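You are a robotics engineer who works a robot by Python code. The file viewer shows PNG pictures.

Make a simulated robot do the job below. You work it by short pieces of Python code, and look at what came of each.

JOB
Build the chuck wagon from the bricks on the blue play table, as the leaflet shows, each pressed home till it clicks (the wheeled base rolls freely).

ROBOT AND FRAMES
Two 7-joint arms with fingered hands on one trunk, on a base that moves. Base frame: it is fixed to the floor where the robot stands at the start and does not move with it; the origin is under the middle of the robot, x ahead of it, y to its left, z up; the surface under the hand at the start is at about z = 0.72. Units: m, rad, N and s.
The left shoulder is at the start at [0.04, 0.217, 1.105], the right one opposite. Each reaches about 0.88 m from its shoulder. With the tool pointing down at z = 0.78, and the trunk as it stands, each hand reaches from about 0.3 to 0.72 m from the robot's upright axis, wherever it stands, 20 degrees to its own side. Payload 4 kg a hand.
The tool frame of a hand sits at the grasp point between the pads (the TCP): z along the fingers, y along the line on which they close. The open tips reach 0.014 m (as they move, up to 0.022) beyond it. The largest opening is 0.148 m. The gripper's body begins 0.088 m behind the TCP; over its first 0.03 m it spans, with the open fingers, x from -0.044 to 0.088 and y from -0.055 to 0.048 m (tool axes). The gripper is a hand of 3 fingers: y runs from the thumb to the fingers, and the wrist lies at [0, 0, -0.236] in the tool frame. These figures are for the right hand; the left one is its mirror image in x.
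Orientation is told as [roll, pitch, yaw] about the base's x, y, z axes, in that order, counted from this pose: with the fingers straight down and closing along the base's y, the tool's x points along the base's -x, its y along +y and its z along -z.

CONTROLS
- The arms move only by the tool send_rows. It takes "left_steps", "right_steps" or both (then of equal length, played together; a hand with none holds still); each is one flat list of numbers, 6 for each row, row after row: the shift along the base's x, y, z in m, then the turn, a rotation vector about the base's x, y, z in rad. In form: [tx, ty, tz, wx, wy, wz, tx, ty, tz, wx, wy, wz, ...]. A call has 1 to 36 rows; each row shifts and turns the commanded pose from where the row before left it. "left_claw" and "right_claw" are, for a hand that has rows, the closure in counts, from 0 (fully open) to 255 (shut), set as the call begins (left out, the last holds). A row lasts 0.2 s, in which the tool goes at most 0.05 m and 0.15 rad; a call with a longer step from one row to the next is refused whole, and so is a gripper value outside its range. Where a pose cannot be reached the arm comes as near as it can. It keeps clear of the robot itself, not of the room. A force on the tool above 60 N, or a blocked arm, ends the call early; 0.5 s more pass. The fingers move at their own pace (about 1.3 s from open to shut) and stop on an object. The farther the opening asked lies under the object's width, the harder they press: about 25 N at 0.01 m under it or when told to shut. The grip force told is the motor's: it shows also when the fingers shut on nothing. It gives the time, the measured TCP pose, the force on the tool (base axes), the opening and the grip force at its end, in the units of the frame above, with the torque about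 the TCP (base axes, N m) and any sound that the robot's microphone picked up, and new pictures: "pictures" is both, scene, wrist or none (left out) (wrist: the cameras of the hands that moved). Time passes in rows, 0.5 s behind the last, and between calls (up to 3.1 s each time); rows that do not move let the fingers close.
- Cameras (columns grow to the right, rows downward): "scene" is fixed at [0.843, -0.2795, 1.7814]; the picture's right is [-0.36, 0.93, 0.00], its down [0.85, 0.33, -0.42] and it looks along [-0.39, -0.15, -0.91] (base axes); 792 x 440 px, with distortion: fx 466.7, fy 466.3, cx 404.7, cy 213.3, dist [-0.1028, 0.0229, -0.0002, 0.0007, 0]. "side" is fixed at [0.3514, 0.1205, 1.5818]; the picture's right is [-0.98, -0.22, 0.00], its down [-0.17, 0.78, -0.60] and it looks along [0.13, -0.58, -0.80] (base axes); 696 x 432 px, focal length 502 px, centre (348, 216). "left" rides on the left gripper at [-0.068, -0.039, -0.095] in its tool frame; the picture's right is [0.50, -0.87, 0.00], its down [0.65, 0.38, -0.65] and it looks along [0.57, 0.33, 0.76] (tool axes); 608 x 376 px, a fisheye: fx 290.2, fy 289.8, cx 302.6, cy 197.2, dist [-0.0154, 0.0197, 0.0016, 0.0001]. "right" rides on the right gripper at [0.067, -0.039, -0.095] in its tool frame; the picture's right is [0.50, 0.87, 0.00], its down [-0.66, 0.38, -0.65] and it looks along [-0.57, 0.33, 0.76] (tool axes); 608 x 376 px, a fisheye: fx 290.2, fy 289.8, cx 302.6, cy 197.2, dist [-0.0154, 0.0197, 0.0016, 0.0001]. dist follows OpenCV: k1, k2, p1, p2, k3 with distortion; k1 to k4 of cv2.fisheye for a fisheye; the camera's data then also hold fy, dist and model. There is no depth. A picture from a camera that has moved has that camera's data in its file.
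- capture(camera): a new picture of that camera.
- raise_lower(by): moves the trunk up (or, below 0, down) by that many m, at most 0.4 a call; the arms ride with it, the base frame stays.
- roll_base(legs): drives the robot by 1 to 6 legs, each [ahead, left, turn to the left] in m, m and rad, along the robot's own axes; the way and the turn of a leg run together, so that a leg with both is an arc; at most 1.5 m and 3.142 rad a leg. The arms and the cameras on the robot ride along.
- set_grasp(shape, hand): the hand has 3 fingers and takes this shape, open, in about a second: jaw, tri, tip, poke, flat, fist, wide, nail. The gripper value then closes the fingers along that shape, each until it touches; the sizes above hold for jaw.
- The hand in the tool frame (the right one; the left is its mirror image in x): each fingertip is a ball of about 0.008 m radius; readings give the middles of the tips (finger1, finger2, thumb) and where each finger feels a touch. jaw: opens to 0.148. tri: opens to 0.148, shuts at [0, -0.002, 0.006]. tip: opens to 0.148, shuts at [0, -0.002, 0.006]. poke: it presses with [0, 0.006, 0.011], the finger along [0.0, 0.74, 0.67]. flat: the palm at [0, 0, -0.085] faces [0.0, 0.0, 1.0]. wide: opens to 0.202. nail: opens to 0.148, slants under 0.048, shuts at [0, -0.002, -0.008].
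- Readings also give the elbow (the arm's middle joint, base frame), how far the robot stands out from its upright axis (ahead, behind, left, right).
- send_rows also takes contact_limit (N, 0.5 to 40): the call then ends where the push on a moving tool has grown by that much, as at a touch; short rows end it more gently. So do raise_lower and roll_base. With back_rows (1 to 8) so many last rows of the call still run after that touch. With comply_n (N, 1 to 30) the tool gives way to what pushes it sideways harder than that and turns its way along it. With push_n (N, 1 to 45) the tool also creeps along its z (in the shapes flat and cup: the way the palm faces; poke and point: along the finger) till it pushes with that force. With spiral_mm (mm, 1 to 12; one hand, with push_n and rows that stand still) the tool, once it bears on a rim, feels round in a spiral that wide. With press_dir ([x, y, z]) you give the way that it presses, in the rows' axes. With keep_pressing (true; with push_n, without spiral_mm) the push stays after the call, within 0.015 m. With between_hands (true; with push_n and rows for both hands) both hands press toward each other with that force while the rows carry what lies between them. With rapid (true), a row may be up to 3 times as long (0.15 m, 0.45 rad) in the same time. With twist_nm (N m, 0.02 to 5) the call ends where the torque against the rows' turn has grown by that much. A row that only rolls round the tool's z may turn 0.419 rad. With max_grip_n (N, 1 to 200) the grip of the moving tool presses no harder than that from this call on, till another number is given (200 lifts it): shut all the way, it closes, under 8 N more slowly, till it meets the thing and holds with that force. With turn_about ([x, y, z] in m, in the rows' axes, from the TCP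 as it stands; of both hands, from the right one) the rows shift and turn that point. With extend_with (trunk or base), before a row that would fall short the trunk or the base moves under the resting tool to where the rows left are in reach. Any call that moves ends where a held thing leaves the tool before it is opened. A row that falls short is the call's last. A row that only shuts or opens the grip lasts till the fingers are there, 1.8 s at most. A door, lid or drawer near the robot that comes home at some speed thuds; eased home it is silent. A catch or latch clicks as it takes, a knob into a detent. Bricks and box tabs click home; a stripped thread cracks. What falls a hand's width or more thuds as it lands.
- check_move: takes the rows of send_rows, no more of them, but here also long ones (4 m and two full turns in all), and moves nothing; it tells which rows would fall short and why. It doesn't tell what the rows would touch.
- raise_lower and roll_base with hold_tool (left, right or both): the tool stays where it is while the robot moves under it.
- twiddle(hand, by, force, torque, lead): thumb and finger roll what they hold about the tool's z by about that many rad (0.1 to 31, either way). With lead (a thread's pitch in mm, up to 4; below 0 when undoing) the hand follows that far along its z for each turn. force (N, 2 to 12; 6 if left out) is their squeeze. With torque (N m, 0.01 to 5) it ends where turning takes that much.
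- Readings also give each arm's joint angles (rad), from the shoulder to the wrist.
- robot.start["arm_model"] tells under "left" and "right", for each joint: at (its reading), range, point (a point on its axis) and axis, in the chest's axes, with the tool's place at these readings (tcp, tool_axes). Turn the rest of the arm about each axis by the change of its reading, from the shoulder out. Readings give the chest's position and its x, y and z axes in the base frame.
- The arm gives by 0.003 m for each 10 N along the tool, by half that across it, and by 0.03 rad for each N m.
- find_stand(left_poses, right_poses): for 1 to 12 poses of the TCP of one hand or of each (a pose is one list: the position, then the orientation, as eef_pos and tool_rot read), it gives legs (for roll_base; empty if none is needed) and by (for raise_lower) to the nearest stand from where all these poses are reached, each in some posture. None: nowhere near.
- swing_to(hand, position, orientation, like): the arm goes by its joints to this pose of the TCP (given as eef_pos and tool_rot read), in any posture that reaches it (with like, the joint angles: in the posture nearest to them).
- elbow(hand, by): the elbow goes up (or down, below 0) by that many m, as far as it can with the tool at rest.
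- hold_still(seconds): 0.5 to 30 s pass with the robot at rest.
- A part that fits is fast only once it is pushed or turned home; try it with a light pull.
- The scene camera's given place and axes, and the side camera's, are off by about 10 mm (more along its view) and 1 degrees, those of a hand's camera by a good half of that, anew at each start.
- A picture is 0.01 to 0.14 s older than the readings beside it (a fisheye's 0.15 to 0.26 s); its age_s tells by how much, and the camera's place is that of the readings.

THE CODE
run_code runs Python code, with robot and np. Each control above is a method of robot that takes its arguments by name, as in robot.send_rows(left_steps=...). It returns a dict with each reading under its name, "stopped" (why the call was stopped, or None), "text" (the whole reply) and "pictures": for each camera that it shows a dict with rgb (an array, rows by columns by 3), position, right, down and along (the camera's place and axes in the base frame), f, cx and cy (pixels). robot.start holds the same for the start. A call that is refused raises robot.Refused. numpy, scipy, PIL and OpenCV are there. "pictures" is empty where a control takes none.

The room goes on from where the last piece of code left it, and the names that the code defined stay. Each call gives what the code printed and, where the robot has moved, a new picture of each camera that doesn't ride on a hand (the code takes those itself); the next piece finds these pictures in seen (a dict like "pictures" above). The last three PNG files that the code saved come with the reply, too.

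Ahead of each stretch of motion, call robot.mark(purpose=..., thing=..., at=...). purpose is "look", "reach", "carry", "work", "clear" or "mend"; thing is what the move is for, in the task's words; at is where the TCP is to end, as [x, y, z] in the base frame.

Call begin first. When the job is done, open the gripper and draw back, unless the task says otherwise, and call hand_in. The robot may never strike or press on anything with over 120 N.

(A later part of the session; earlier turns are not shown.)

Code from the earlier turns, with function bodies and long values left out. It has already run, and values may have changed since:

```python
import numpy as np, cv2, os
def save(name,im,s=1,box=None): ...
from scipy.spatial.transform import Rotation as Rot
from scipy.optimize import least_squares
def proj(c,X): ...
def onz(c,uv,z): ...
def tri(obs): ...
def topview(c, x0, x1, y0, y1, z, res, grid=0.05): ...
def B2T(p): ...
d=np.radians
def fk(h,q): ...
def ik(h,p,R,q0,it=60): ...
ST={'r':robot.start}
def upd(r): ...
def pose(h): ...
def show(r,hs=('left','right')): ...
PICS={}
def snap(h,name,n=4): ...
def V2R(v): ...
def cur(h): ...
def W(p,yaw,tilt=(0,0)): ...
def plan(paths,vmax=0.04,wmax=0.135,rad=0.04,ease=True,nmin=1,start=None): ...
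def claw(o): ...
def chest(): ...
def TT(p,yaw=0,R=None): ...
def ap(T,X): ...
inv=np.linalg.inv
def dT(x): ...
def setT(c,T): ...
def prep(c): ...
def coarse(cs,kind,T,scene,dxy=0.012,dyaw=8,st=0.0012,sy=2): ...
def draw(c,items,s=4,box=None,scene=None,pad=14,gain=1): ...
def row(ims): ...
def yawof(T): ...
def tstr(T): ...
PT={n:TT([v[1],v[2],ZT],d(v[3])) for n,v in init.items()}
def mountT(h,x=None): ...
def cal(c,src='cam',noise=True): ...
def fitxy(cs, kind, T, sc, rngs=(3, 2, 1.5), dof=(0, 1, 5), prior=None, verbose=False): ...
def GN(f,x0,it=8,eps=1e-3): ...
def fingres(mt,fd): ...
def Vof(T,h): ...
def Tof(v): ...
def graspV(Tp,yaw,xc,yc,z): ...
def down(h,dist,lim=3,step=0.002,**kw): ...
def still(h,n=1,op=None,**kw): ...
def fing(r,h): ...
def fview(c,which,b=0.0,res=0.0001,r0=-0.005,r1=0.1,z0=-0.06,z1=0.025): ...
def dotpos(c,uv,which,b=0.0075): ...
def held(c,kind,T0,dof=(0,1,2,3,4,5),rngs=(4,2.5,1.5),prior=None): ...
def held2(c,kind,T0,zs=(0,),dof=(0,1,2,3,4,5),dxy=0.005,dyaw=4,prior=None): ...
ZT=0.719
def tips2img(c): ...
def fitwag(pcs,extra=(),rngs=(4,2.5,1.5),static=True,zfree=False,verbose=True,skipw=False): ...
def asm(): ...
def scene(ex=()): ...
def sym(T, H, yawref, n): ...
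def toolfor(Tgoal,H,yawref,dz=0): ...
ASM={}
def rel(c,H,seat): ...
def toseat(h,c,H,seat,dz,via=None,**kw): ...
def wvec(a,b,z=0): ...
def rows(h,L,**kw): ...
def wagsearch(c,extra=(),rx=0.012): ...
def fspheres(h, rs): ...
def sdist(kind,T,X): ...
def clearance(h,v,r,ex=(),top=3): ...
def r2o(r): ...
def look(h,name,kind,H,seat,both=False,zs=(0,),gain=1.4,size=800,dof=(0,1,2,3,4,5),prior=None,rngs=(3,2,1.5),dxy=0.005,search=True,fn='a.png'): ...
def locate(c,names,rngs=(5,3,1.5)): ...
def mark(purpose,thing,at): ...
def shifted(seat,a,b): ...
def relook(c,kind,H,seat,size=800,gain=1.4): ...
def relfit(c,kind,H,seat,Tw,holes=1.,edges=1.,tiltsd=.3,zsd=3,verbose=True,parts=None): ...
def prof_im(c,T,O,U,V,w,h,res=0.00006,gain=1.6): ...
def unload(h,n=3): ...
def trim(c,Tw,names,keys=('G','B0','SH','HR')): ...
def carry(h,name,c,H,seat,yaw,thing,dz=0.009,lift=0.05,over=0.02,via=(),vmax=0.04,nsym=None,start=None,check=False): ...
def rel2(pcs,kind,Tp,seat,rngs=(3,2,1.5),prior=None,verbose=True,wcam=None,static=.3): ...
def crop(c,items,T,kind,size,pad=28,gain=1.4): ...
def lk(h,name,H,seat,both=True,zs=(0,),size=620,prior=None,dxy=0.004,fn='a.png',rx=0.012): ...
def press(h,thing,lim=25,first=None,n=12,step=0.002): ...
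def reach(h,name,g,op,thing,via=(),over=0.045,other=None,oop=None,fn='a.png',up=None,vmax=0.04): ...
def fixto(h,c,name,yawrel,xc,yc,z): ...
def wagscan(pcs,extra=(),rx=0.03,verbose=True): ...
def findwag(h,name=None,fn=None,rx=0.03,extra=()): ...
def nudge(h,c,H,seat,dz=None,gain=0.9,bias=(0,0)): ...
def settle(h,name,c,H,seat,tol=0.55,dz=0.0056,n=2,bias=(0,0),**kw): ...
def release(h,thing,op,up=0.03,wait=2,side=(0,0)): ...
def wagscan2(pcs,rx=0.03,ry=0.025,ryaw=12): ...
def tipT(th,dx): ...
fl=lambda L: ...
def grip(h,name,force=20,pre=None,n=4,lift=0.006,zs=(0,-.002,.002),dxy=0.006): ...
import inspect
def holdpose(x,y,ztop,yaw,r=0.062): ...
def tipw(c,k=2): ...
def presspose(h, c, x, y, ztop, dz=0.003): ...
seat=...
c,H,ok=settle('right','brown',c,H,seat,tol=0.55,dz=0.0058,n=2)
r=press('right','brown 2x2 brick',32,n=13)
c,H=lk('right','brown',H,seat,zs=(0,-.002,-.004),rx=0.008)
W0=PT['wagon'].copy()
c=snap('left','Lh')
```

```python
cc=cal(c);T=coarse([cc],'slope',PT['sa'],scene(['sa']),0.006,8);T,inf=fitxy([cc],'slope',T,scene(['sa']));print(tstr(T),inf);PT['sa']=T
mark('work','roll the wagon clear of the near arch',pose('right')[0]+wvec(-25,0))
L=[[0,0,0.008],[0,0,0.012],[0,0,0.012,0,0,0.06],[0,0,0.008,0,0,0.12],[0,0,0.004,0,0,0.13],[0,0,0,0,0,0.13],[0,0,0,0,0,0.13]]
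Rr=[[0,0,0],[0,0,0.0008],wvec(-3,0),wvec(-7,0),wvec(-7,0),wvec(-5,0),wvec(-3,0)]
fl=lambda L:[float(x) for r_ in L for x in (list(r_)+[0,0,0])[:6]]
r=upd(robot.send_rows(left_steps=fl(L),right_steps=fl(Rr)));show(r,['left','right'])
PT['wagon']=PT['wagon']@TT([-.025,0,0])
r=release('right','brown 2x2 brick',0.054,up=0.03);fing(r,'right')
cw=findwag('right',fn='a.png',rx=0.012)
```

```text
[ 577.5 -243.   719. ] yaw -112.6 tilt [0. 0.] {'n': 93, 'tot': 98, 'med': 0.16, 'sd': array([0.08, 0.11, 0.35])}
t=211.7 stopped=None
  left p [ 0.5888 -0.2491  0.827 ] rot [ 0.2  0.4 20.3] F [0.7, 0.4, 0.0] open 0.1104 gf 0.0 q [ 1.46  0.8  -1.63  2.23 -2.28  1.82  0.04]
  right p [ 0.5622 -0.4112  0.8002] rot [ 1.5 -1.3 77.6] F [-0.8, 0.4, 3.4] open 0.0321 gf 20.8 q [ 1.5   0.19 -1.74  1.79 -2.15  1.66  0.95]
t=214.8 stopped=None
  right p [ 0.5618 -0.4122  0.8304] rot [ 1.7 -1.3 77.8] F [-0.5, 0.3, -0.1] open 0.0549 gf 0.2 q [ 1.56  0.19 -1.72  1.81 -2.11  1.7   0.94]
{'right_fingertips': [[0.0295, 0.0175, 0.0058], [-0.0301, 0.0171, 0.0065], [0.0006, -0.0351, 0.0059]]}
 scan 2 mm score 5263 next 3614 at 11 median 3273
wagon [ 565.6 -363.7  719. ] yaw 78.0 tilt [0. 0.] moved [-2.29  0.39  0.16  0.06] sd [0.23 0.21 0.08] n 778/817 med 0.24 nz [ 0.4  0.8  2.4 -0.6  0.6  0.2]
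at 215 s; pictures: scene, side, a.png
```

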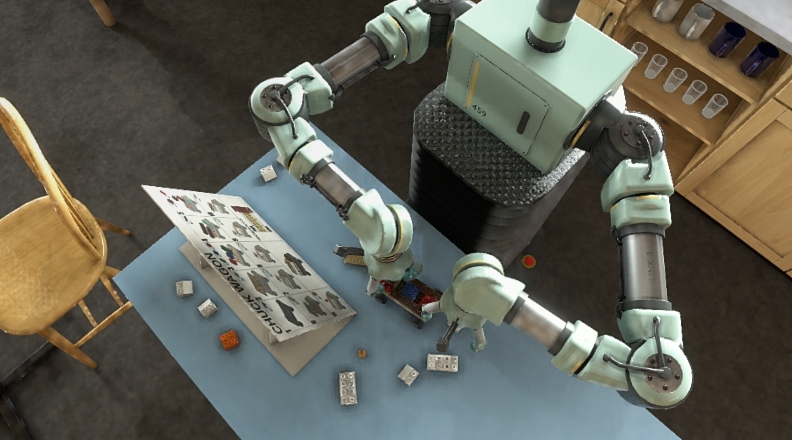

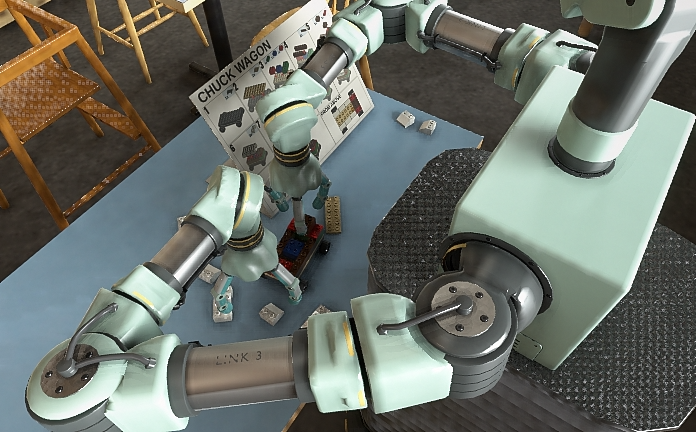

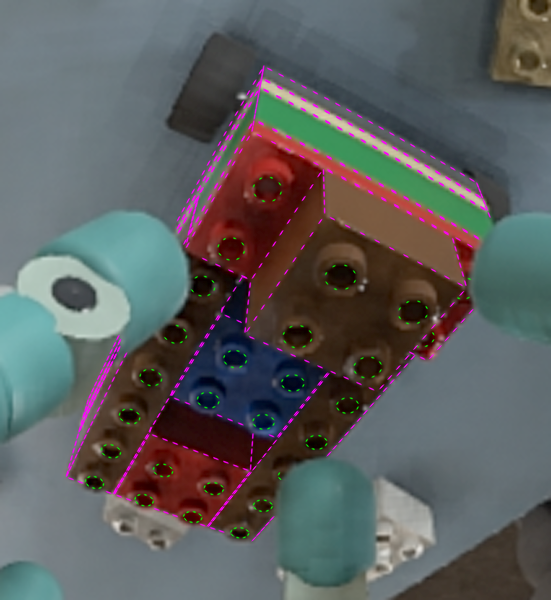

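```python
g=graspV(PT['archn'],yawof(PT['archn']),0,0.018,ZT+0.0235)
wp=np.ravel(ap(PT['wagon'],np.array([-.150,0,0.112])));wr=W(wp,78)
c=reach('left','archn',g,0.086,'first white arch',other={'right':[wr]},oop={'right':0.11},over=0.05)
pre=fixto('left',c,'archn',0,0,0.018,ZT+0.0235);print(pre)
```

```text
clear [(10.7, 'sa', 'th'), (11.7, 'n16', 'th'), (12.1, 'red', 'th')] [(6.5, 'archn', 'f1')]
t=216.9 stopped=None
  left p [ 0.5087 -0.2471  0.7414] rot [ 0.2 -0.2 65.4] F [-0.2, 1.0, 1.2] open 0.0852 gf 0.0 q [ 1.13  0.72 -1.62  2.39 -2.68  1.93  1.  ]
  right p [ 0.5348 -0.5097  0.8303] rot [ 0.2  0.  77.6] F [0.4, -0.9, -0.7] open 0.107 gf 0.0 q [ 1.59  0.45 -1.76  1.97 -2.13  1.67  0.85]
   miss mm [ 1.8  1.7 -1.1] deg [0.32 0.28 0.06]
   miss mm [ 0.5  0.7 -0.7] deg [-0.36  0.05  0.22]
nz [-0.1 -0.1 -3.8 -2.5  1.4 -5.6]
archn moved [ 0.3 -0.1] 0.4 134 147 0.26 | in tool [ 0.6 19.1 25.3] yaw -179.7 tilt [-0.1  0.3]
[-0.0013547  -0.00006617 -0.00172806  0.          0.         -0.00453434]
at 217 s; pictures: scene, side, a.png
```

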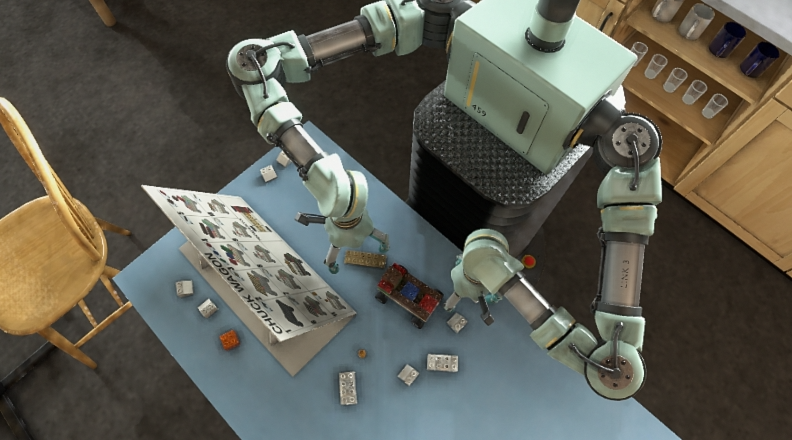

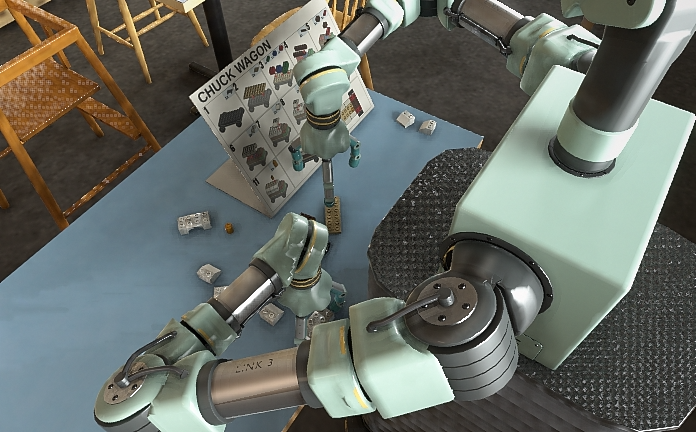

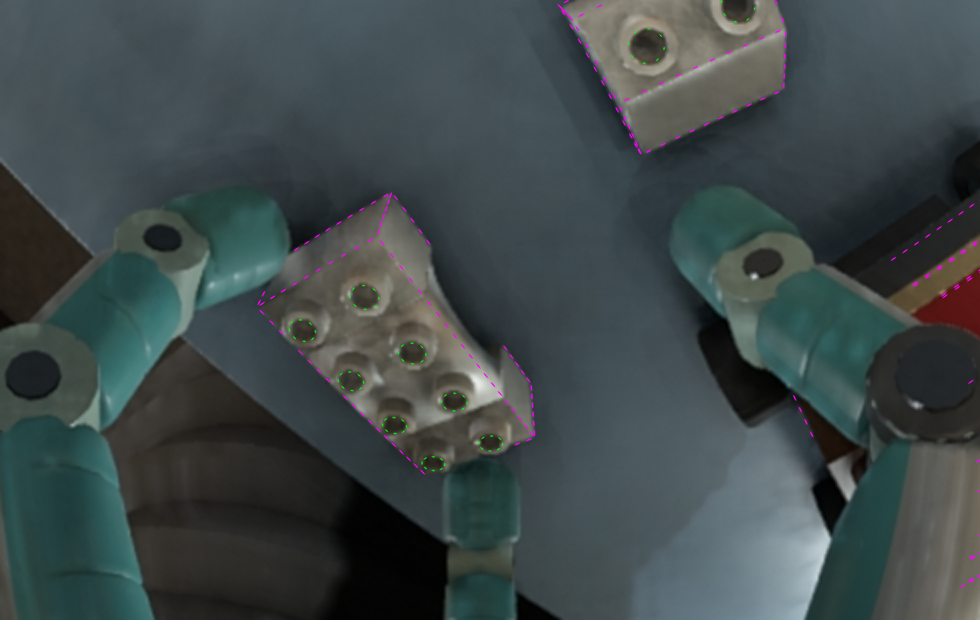

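```python
pre=fixto('left',c,'archn',0,0,0.018,ZT+0.0218)
r=rows('left',[pre]+[[0,0,0]]*11,left_claw=255,max_grip_n=20);fing(r,'left')
k=0
while (r['left_touch'][2] is None or r['left_gripper_force']<12) and k<3: r=rows('left',[[0,0,0]]*3);fing(r,'left');k+=1
H0=inv(Tof(cur('left')))@PT['archn']
r=rows('left',[[0,0,0.007]]);fing(r,'left')
c=snap('left','archn_g');H,inf,cc=held2(c,'arch',H0,(0,-.002,.002),dxy=0.006);print('in hand',tstr(H),inf)
save('a.png',draw(cc,[('arch',H)],3,(130,40,480,320),gain=1.0))
cw=findwag('right',fn='b.png',rx=0.02)
```

```text
t=219.9 stopped=None
  left p [ 0.5081 -0.2489  0.7393] rot [ 0.1 -0.1 65.4] F [-1.2, -0.1, -0.2] open 0.0362 gf 4.5 q [ 1.12  0.72 -1.62  2.39 -2.69  1.93  1.  ]
{'left_fingertips': [[-0.0394, 0.0234, 0.0058], [0.039, 0.0216, 0.006], [-0.0011, -0.0066, 0.0061]], 'left_touch': [[-0.0316, 0.023, 0.0064], [0.0326, 0.0219, 0.0059], None]}
t=220.8 stopped=None
  left p [ 0.5078 -0.2487  0.7397] rot [ 0.3 -0.2 65.4] F [-0.9, 0.6, 1.4] open 0.035 gf 20.0 q [ 1.12  0.72 -1.62  2.39 -2.69  1.93  1.  ]
{'left_fingertips': [[-0.0368, 0.0197, 0.0049], [0.0368, 0.0189, 0.005], [0.0003, -0.0026, 0.003]], 'left_touch': [[-0.0307, 0.0203, 0.0052], [0.0312, 0.0202, 0.0048], [0.0003, 0.0025, 0.0012]]}
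t=221.6 stopped=None
  left p [ 0.5073 -0.2479  0.7437] rot [ 0.1 -0.1 65.4] F [-1.0, 0.1, -0.2] open 0.0227 gf 20.2 q [ 1.13  0.72 -1.62  2.4  -2.68  1.94  1.01]
{'left_fingertips': [[-0.0352, 0.013, 0.0036], [0.0349, 0.0129, 0.0042], [-0.0006, 0.0057, -0.0006]], 'left_touch': [[-0.0327, 0.0139, 0.007], [0.0322, 0.0134, 0.0073], [-0.0005, 0.0106, -0.0037]]}
in hand [ 3.3 17.  22.1] yaw 179.8 tilt [-4.5 -2.2] {'n': 29, 'tot': 99, 'med': 0.29, 'sd': array([0.56, 0.31, 0.57, 0.53, 0.64, 0.38])}
 scan 0 mm score 6831 next 5262 at 7 median 4299
wagon [ 565.8 -363.8  719. ] yaw 77.7 tilt [0. 0.] moved [-0.56  0.24 -0.24  0.02] sd [0.3  0.33 0.13] n 825/857 med 0.28 nz [-0.   0.1  0.4 -2.4  0.5 -0.7]
at 222 s; pictures: scene, side, a.png, b.png
```

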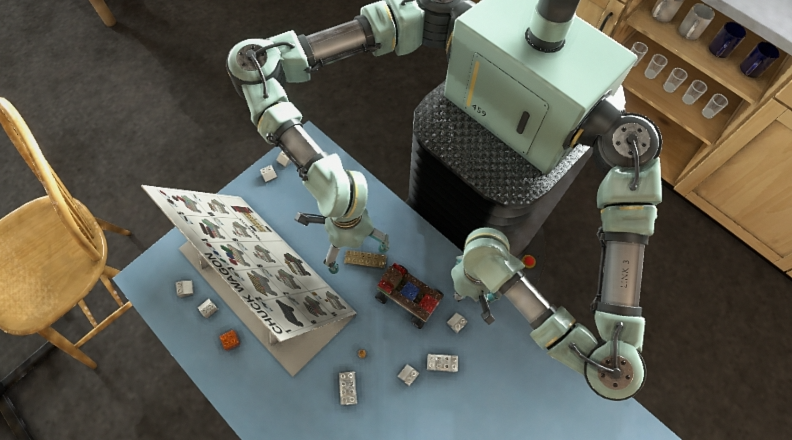

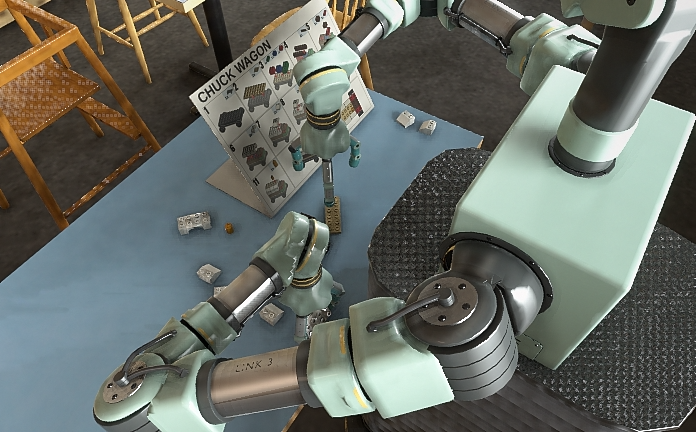

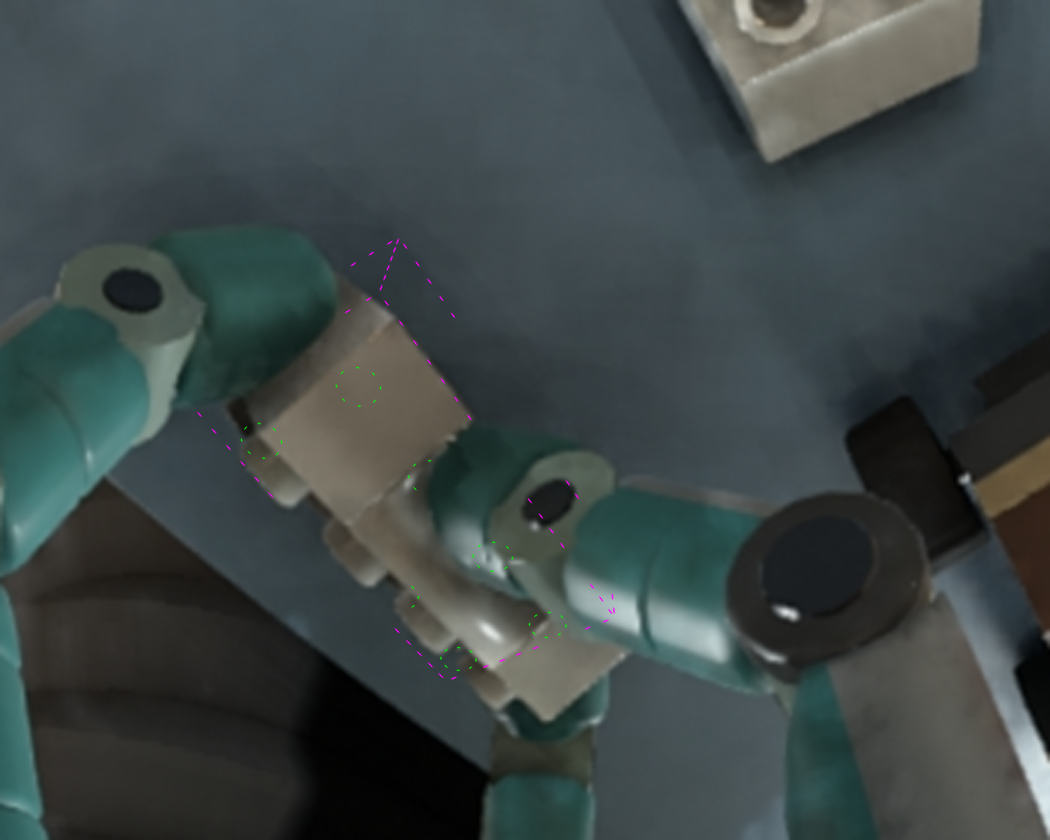

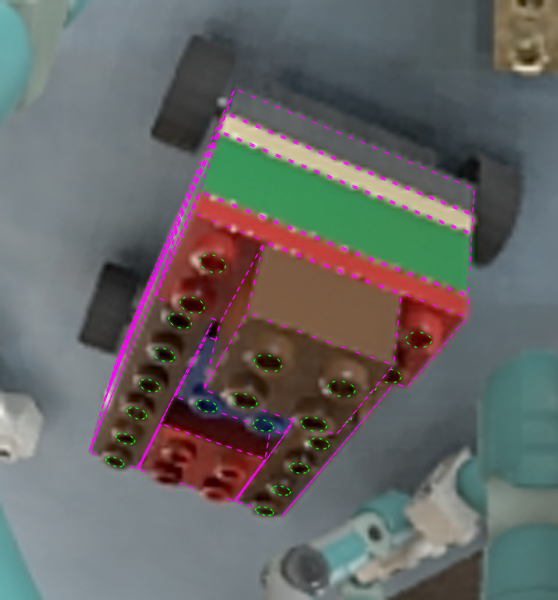

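```python
mark('mend','first white arch',pose('left')[0])
cc=setT(prep(c),mountT('left'));Hb=TT([0.0,0.018,0.0205],R=np.diag([-1,1,-1.]))
best=[]
for th in range(55,115,5):
    piv=TT([0,0.020,0.005]);Rx=TT([0,0,0],R=Rot.from_rotvec([d(th),0,0]).as_matrix())
    T=TT([0,-0.006,0])@piv@Rx@inv(piv)@Hb
    for dy in(-.003,0,.003):
      for dz in(-.003,0,.003):
        T2,inf=fitxy([cc],'arch',TT([0,dy,dz])@T,[],(6,4,2.5,1.5),(0,1,2,3,4,5))
        if inf['n']:best.append((inf['n']/inf['tot']-inf['med']*.3,th,T2,inf))
best.sort(key=lambda b:-b[0])
for b in best[:5]:print(round(b[0],2),b[1],np.round(b[2][:3,3]*1e3,1),np.round(b[2][:3,2],2),b[3]['n'],b[3]['tot'],b[3]['med'])
Hf=best[0][2]
s1=robot.capture(camera='side')['pictures']['side']
save('a.png',row([draw(cc,[('arch',Hf)],4,(170,90,400,310),gain=1.2),cv2.resize(cw['rgb'][250:376,330:480],None,fx=5,fy=5,interpolation=cv2.INTER_CUBIC)]))
```

```text
0.86 70 [0.3 0.7 4.6] [ 0.01  0.88 -0.48] 36 40 0.12
0.86 55 [-0.4  2.5  6.7] [-0.    0.87 -0.49] 34 38 0.11
0.86 60 [-0.4  2.5  6.7] [-0.    0.87 -0.5 ] 34 38 0.11
0.86 65 [-0.4  2.5  6.7] [-0.    0.87 -0.49] 33 37 0.11
0.85 65 [0.1 1.3 5.4] [ 0.    0.87 -0.48] 33 38 0.06
at 222 s; pictures: a.png
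```

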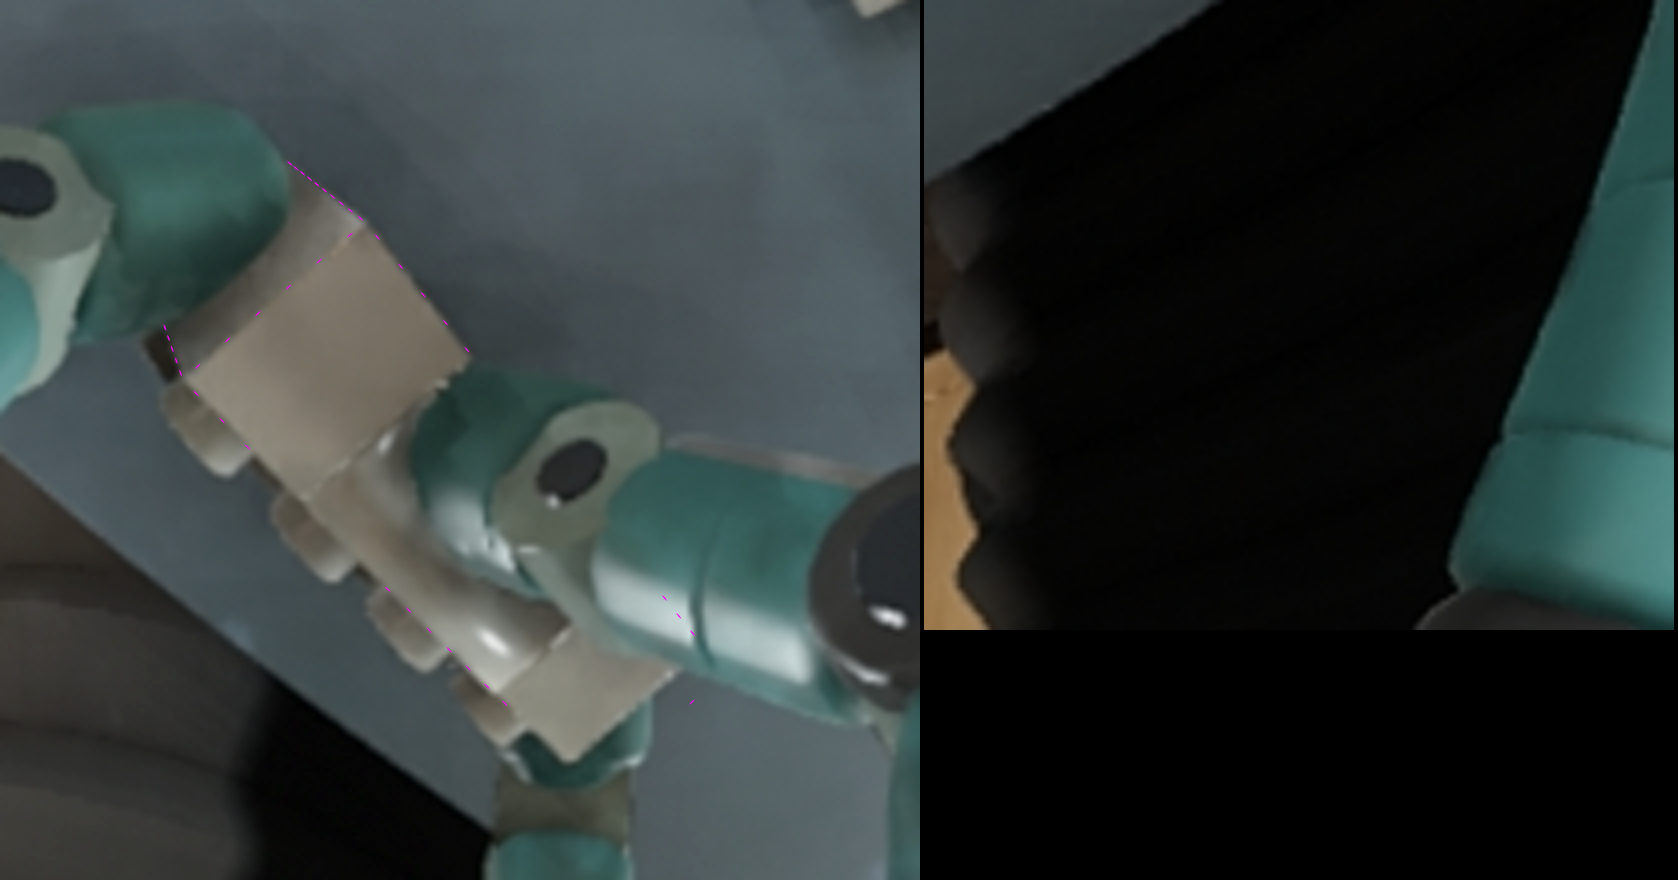

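```python
# check the fit by hand-picked corners
P2=np.array([[365,228],[472,357],[187,377],[567,760],[305,498],[503,690]])/4.+[170,90]-.375
a_,b_=.0318,.0158
def pn(x,sg):
    T=dT(x*1e-3)@Hf;X=np.array([[sg*a_,-b_,.0003],[sg*.016,-b_,.0003],[sg*a_,-b_,.0192],[-sg*a_,-b_,.0192],[sg*.016,-b_,.0192],[-sg*.016,-b_,.0192]]);return (proj(cc,ap(T,X))-P2).ravel()
for sg in(1,-1):
    s=least_squares(pn,np.zeros(6),args=(sg,));T=dT(s.x*1e-3)@Hf;print(sg,round(s.cost,1),np.round(T[:3,3]*1e3,1),np.round(T[:3,2],2),np.round(T[:3,0],2))
r=rows('left',[[0,0,-0.001]]*4,left_claw=claw(0.070),max_grip_n=8);fing(r,'left')
c=snap('left','archn_m1');cc=setT(prep(c),mountT('left'))
save('a.png',draw(cc,[('arch',Hf)],3,(130,40,480,320),gain=1.2))
```

```text
1 2.0 [1.2 3.  8.7] [ 0.    0.88 -0.47] [-1.    0.01  0.01]
-1 2.0 [  0.9 -11.9 -19.1] [ 0.    0.88 -0.47] [ 1.   -0.01 -0.01]
t=223.1 stopped=None
  left p [ 0.5067 -0.2486  0.7407] rot [ 0.1 -0.2 65.4] F [0.2, -0.2, -0.8] open 0.0825 gf 0.0 q [ 1.12  0.72 -1.62  2.4  -2.69  1.94  1.  ]
{'left_fingertips': [[-0.0479, 0.027, 0.0064], [0.0479, 0.0265, 0.0066], [-0.0009, -0.0433, 0.006]]}
at 223 s; pictures: scene, side, a.png
```

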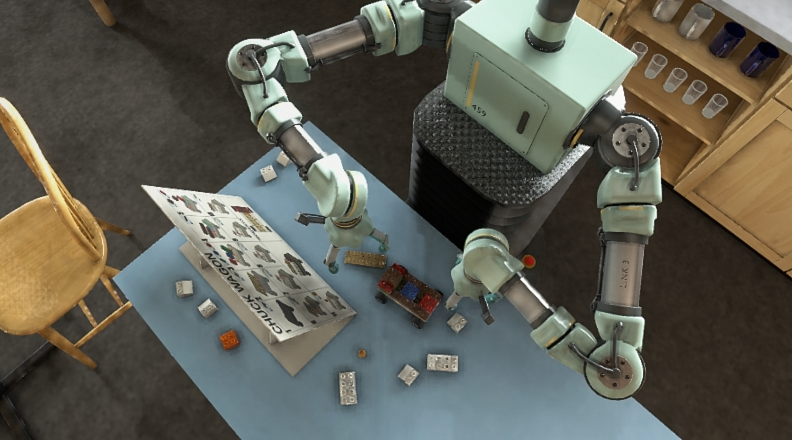

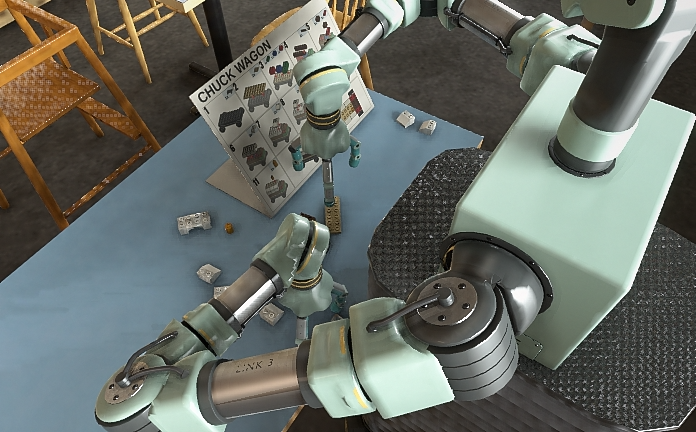

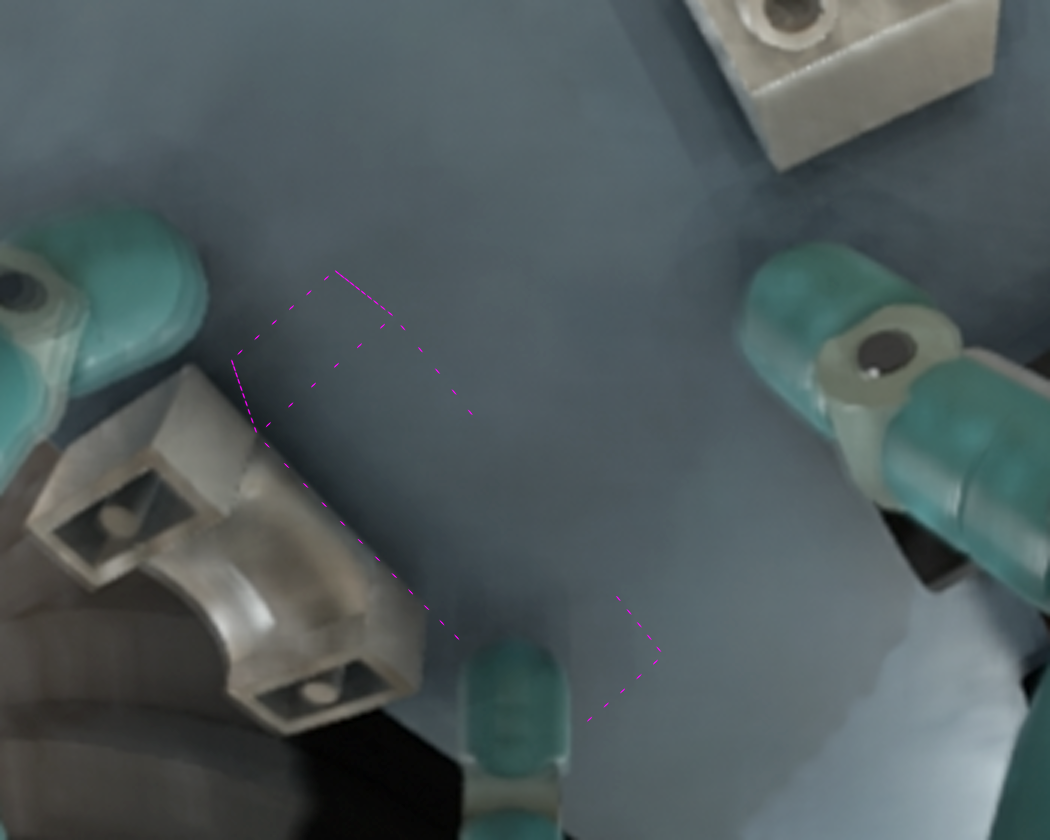

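```python
c=snap('left','archn_m2');r=ST['r'];fing(r,'left');print(r['left_opening'],r['left_gripper_force'],r['text'][-200:])
cr=snap('right','archn_m2r')
s1=robot.capture(camera='scene')['pictures']['scene'];s2=robot.capture(camera='side')['pictures']['side']
save('a.png',cv2.resize(c['rgb'],None,fx=2.5,fy=2.5,interpolation=cv2.INTER_CUBIC))
save('b.png',row([cv2.resize(cr['rgb'][150:376,250:550],None,fx=3,fy=3,interpolation=cv2.INTER_CUBIC),cv2.resize(s1['rgb'][230:350,410:540],None,fx=5,fy=5,interpolation=cv2.INTER_CUBIC)]))
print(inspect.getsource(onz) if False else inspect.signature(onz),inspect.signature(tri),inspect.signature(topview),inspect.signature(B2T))
```

```text
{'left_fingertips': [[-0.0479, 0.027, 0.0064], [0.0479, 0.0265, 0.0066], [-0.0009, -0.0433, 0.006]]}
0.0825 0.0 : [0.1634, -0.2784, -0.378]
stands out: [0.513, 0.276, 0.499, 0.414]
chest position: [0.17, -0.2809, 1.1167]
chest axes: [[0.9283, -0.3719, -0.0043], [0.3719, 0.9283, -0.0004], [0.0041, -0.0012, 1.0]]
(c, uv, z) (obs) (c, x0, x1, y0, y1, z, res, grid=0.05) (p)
at 223 s; pictures: a.png, b.png
```

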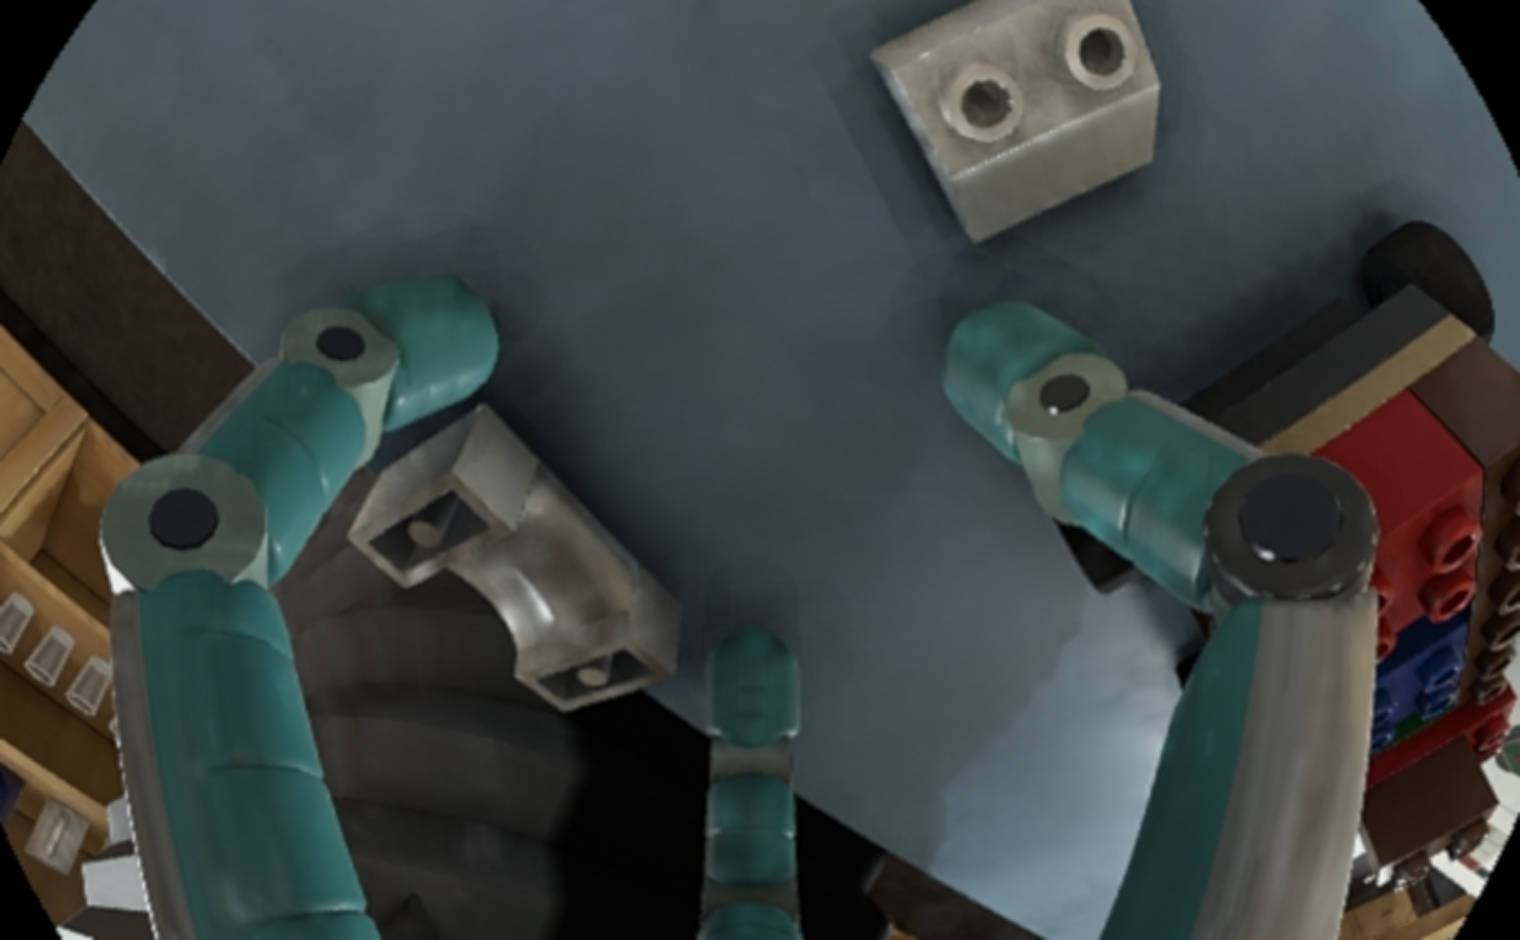

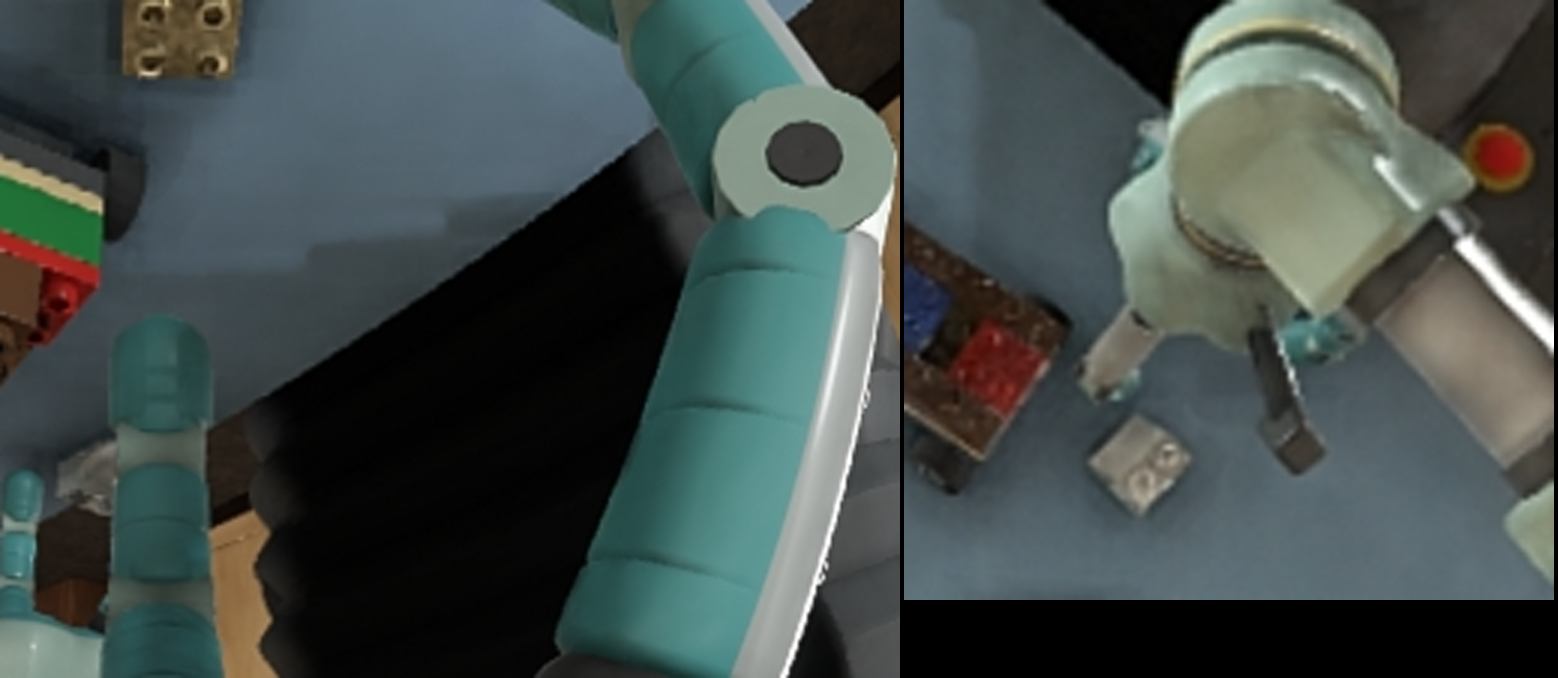

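```python
c['nz']=PICS['archn_r']['nz'].copy();cc=cal(c)
PT.pop('archn',None)
P2=(np.array([[452,472],[347,535],[405,587],[513,530],[482,403],[676,672],[565,712],[515,677],[681,607]])+.5)/2.5-.5
Xo=np.array([[a_,-b_,0],[a_,b_,0],[.016,b_,0],[.016,-b_,0],[a_,-b_,.0192],[-a_,-b_,0],[-a_,b_,0],[-.016,b_,0],[-a_,-b_,.0192]])
FL=TT([0,0,.0235],R=np.diag([1,-1,-1.]))
for sg in(1,-1):
    f=lambda x:(proj(cc,ap(TT([x[0]*1e-3,x[1]*1e-3,ZT+x[3]*1e-3],d(x[2]))@FL,Xo*[1,sg,1]))-P2).ravel()
    s=least_squares(f,[465,-230,65,0]);print(sg,round(s.cost,1),np.round(s.x,1))
    if s.cost<20:Tu=TT([s.x[0]*1e-3,s.x[1]*1e-3,ZT],d(s.x[2]))
print('centre uv',B2T(Tu[:3,3]),'corners',[np.round(B2T(p),3) for p in ap(Tu,np.array([[a_,b_,0],[-a_,b_,0]]))])
for uv in([22,120],[250,360],[660,705],[800,797],[1040,935]):
    p=np.ravel(onz(cc,(np.array(uv)+.5)/2.5-.5,ZT));print(np.round(B2T(p),4))
print('in tool',tstr(inv(cc['tool'])@Tu))
save('a.png',draw(cc,[('arch',Tu@FL)],700,gain=1.3))
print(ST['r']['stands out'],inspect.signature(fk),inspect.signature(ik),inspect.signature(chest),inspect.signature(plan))
```

```text
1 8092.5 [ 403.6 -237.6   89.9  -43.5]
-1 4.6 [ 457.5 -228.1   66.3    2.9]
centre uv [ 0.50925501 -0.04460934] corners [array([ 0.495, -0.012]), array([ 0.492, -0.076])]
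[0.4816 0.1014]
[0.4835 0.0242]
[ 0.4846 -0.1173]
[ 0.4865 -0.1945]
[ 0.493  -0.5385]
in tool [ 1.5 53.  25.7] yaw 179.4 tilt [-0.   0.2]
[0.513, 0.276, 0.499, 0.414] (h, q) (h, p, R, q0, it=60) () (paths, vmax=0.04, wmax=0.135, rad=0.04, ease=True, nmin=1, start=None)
at 223 s; pictures: a.png
```

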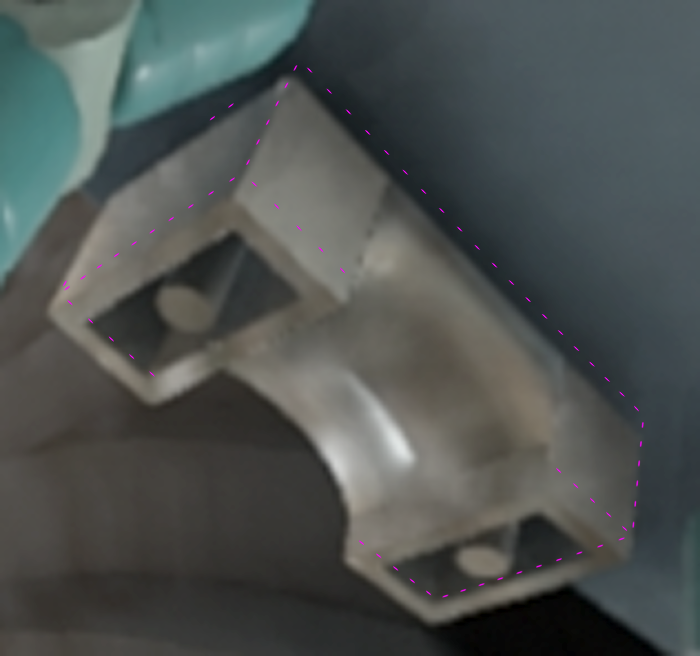

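```python
R_=cc['tool'][:3,:3]
mv=R_@np.array([0.0015,0.053-0.028,0.0]);mv[2]=-0.002
mark('mend','first white arch, to turn it back over',pose('left')[0]+mv)
r=rows('left',[mv*.25,mv*.4,mv*.25,mv*.1]);fing(r,'left')
c=snap('left','archn_m3');cc2=setT(prep(c),mountT('left'))
Hu=TT([0,0.028,0.0208],R=inv(cc['tool'])[:3,:3]@Tu[:3,:3])@FL
save('a.png',draw(cc2,[('arch',Hu)],3,(130,40,480,320),gain=1.2))
```

```text
t=224.6 stopped=None
  left p [ 0.4837 -0.24    0.7397] rot [ 0.1 -0.1 65.4] F [-0.7, 0.8, 0.0] open 0.0708 gf 0.2 q [ 1.12  0.71 -1.65  2.48 -2.73  1.98  1.07]
{'left_fingertips': [[-0.039, 0.0222, 0.0063], [0.0372, 0.0208, 0.0056], [-0.0009, -0.0433, 0.006]]}
at 225 s; pictures: scene, side, a.png
```

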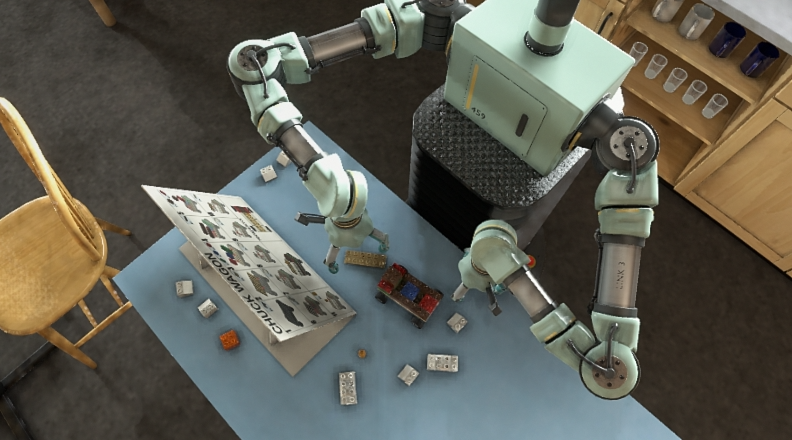

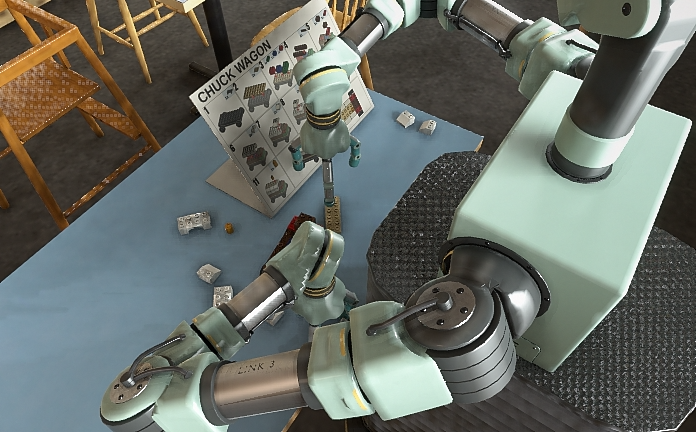

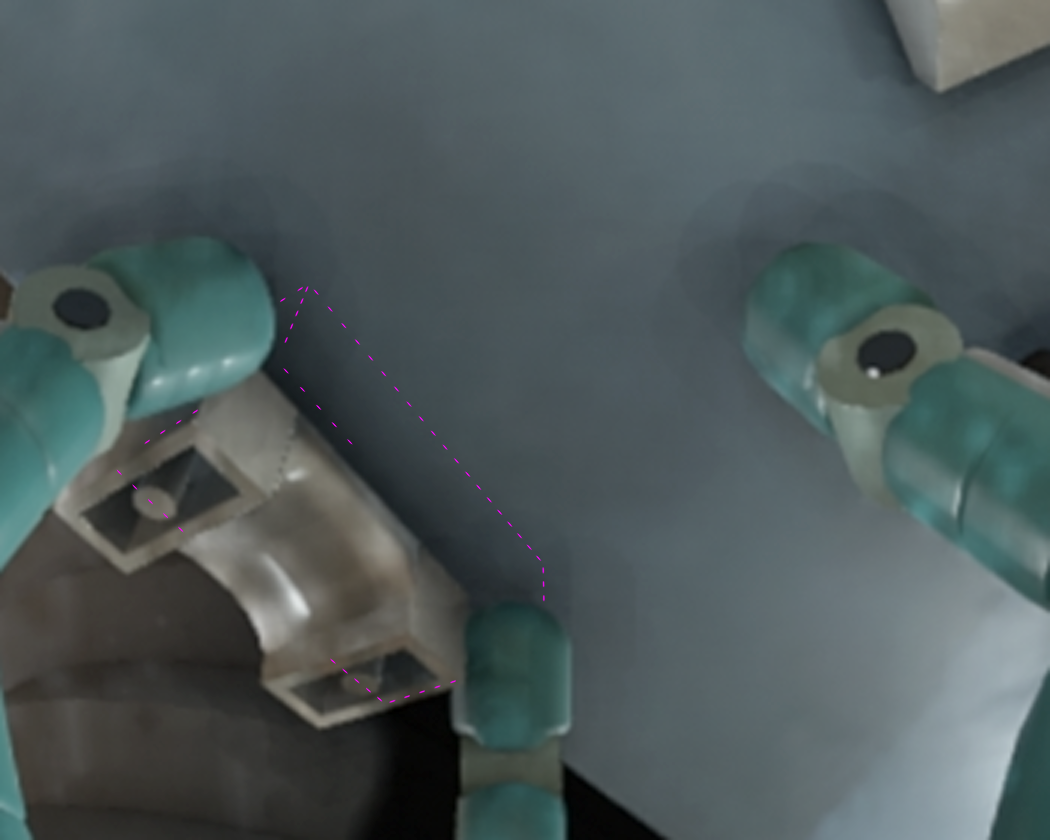

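```python
c=snap('left','archn_m4');cc=cal(c);cc2=setT(prep(c),mountT('left'))
P2=(np.array([[197,420],[52,505],[128,572],[272,493],[258,370],[455,688],[322,728],[262,682],[468,597]])+.5)/3-.5+[130,40]
f=lambda x:(proj(cc,ap(TT([x[0]*1e-3,x[1]*1e-3,ZT+x[3]*1e-3],d(x[2]))@FL,Xo*[1,-1,1]))-P2).ravel()
s=least_squares(f,[445,-225,65,0],loss='soft_l1');print(round(s.cost,1),np.round(s.x,1))
Tu=TT([s.x[0]*1e-3,s.x[1]*1e-3,ZT+s.x[3]*1e-3],d(s.x[2]))
T2,inf=fitxy([cc],'arch',Tu@FL,[],(3,2,1.5),(0,1,2,3,4,5));print(inf,np.round(T2[:3,3]*1e3,1),np.round(T2[:3,2],3))
print('centre uv',B2T(Tu[:3,3]),'in tool',tstr(inv(cc['tool'])@Tu))
for uv in([565,765],[660,832],[2,275]):
    p=np.ravel(onz(cc,(np.array(uv)+.5)/3-.5+[130,40],ZT));print(np.round(B2T(p),4),np.round(np.ravel(ap(inv(cc['tool']),p))*1e3,1))
fing(ST['r'],'left')
save('a.png',draw(cc,[('arch',T2)],3,(60,40,480,376),gain=1.3))
```

```text
22.5 [ 443.1 -223.9   64.8   -1.2]
{'n': 46, 'tot': 53, 'med': 0.14, 'sd': array([0.36, 0.39, 0.39, 0.61, 0.25, 0.27])} [ 444.6 -223.5  743.2] [ 0.004  0.008 -1.   ]
centre uv [ 0.49428921 -0.04589261] in tool [ 1.3 43.7 21.3] yaw -179.4 tilt [-0.1  0. ]
[ 0.4883 -0.1465] [102.1  44.2  19.9]
[ 0.49  -0.197] [152.4  39.8  19.8]
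[0.4865 0.0154] [-59.5  54.8  20.3]
{'left_fingertips': [[-0.039, 0.0222, 0.0063], [0.0372, 0.0208, 0.0056], [-0.0009, -0.0433, 0.006]]}
at 225 s; pictures: a.png
```

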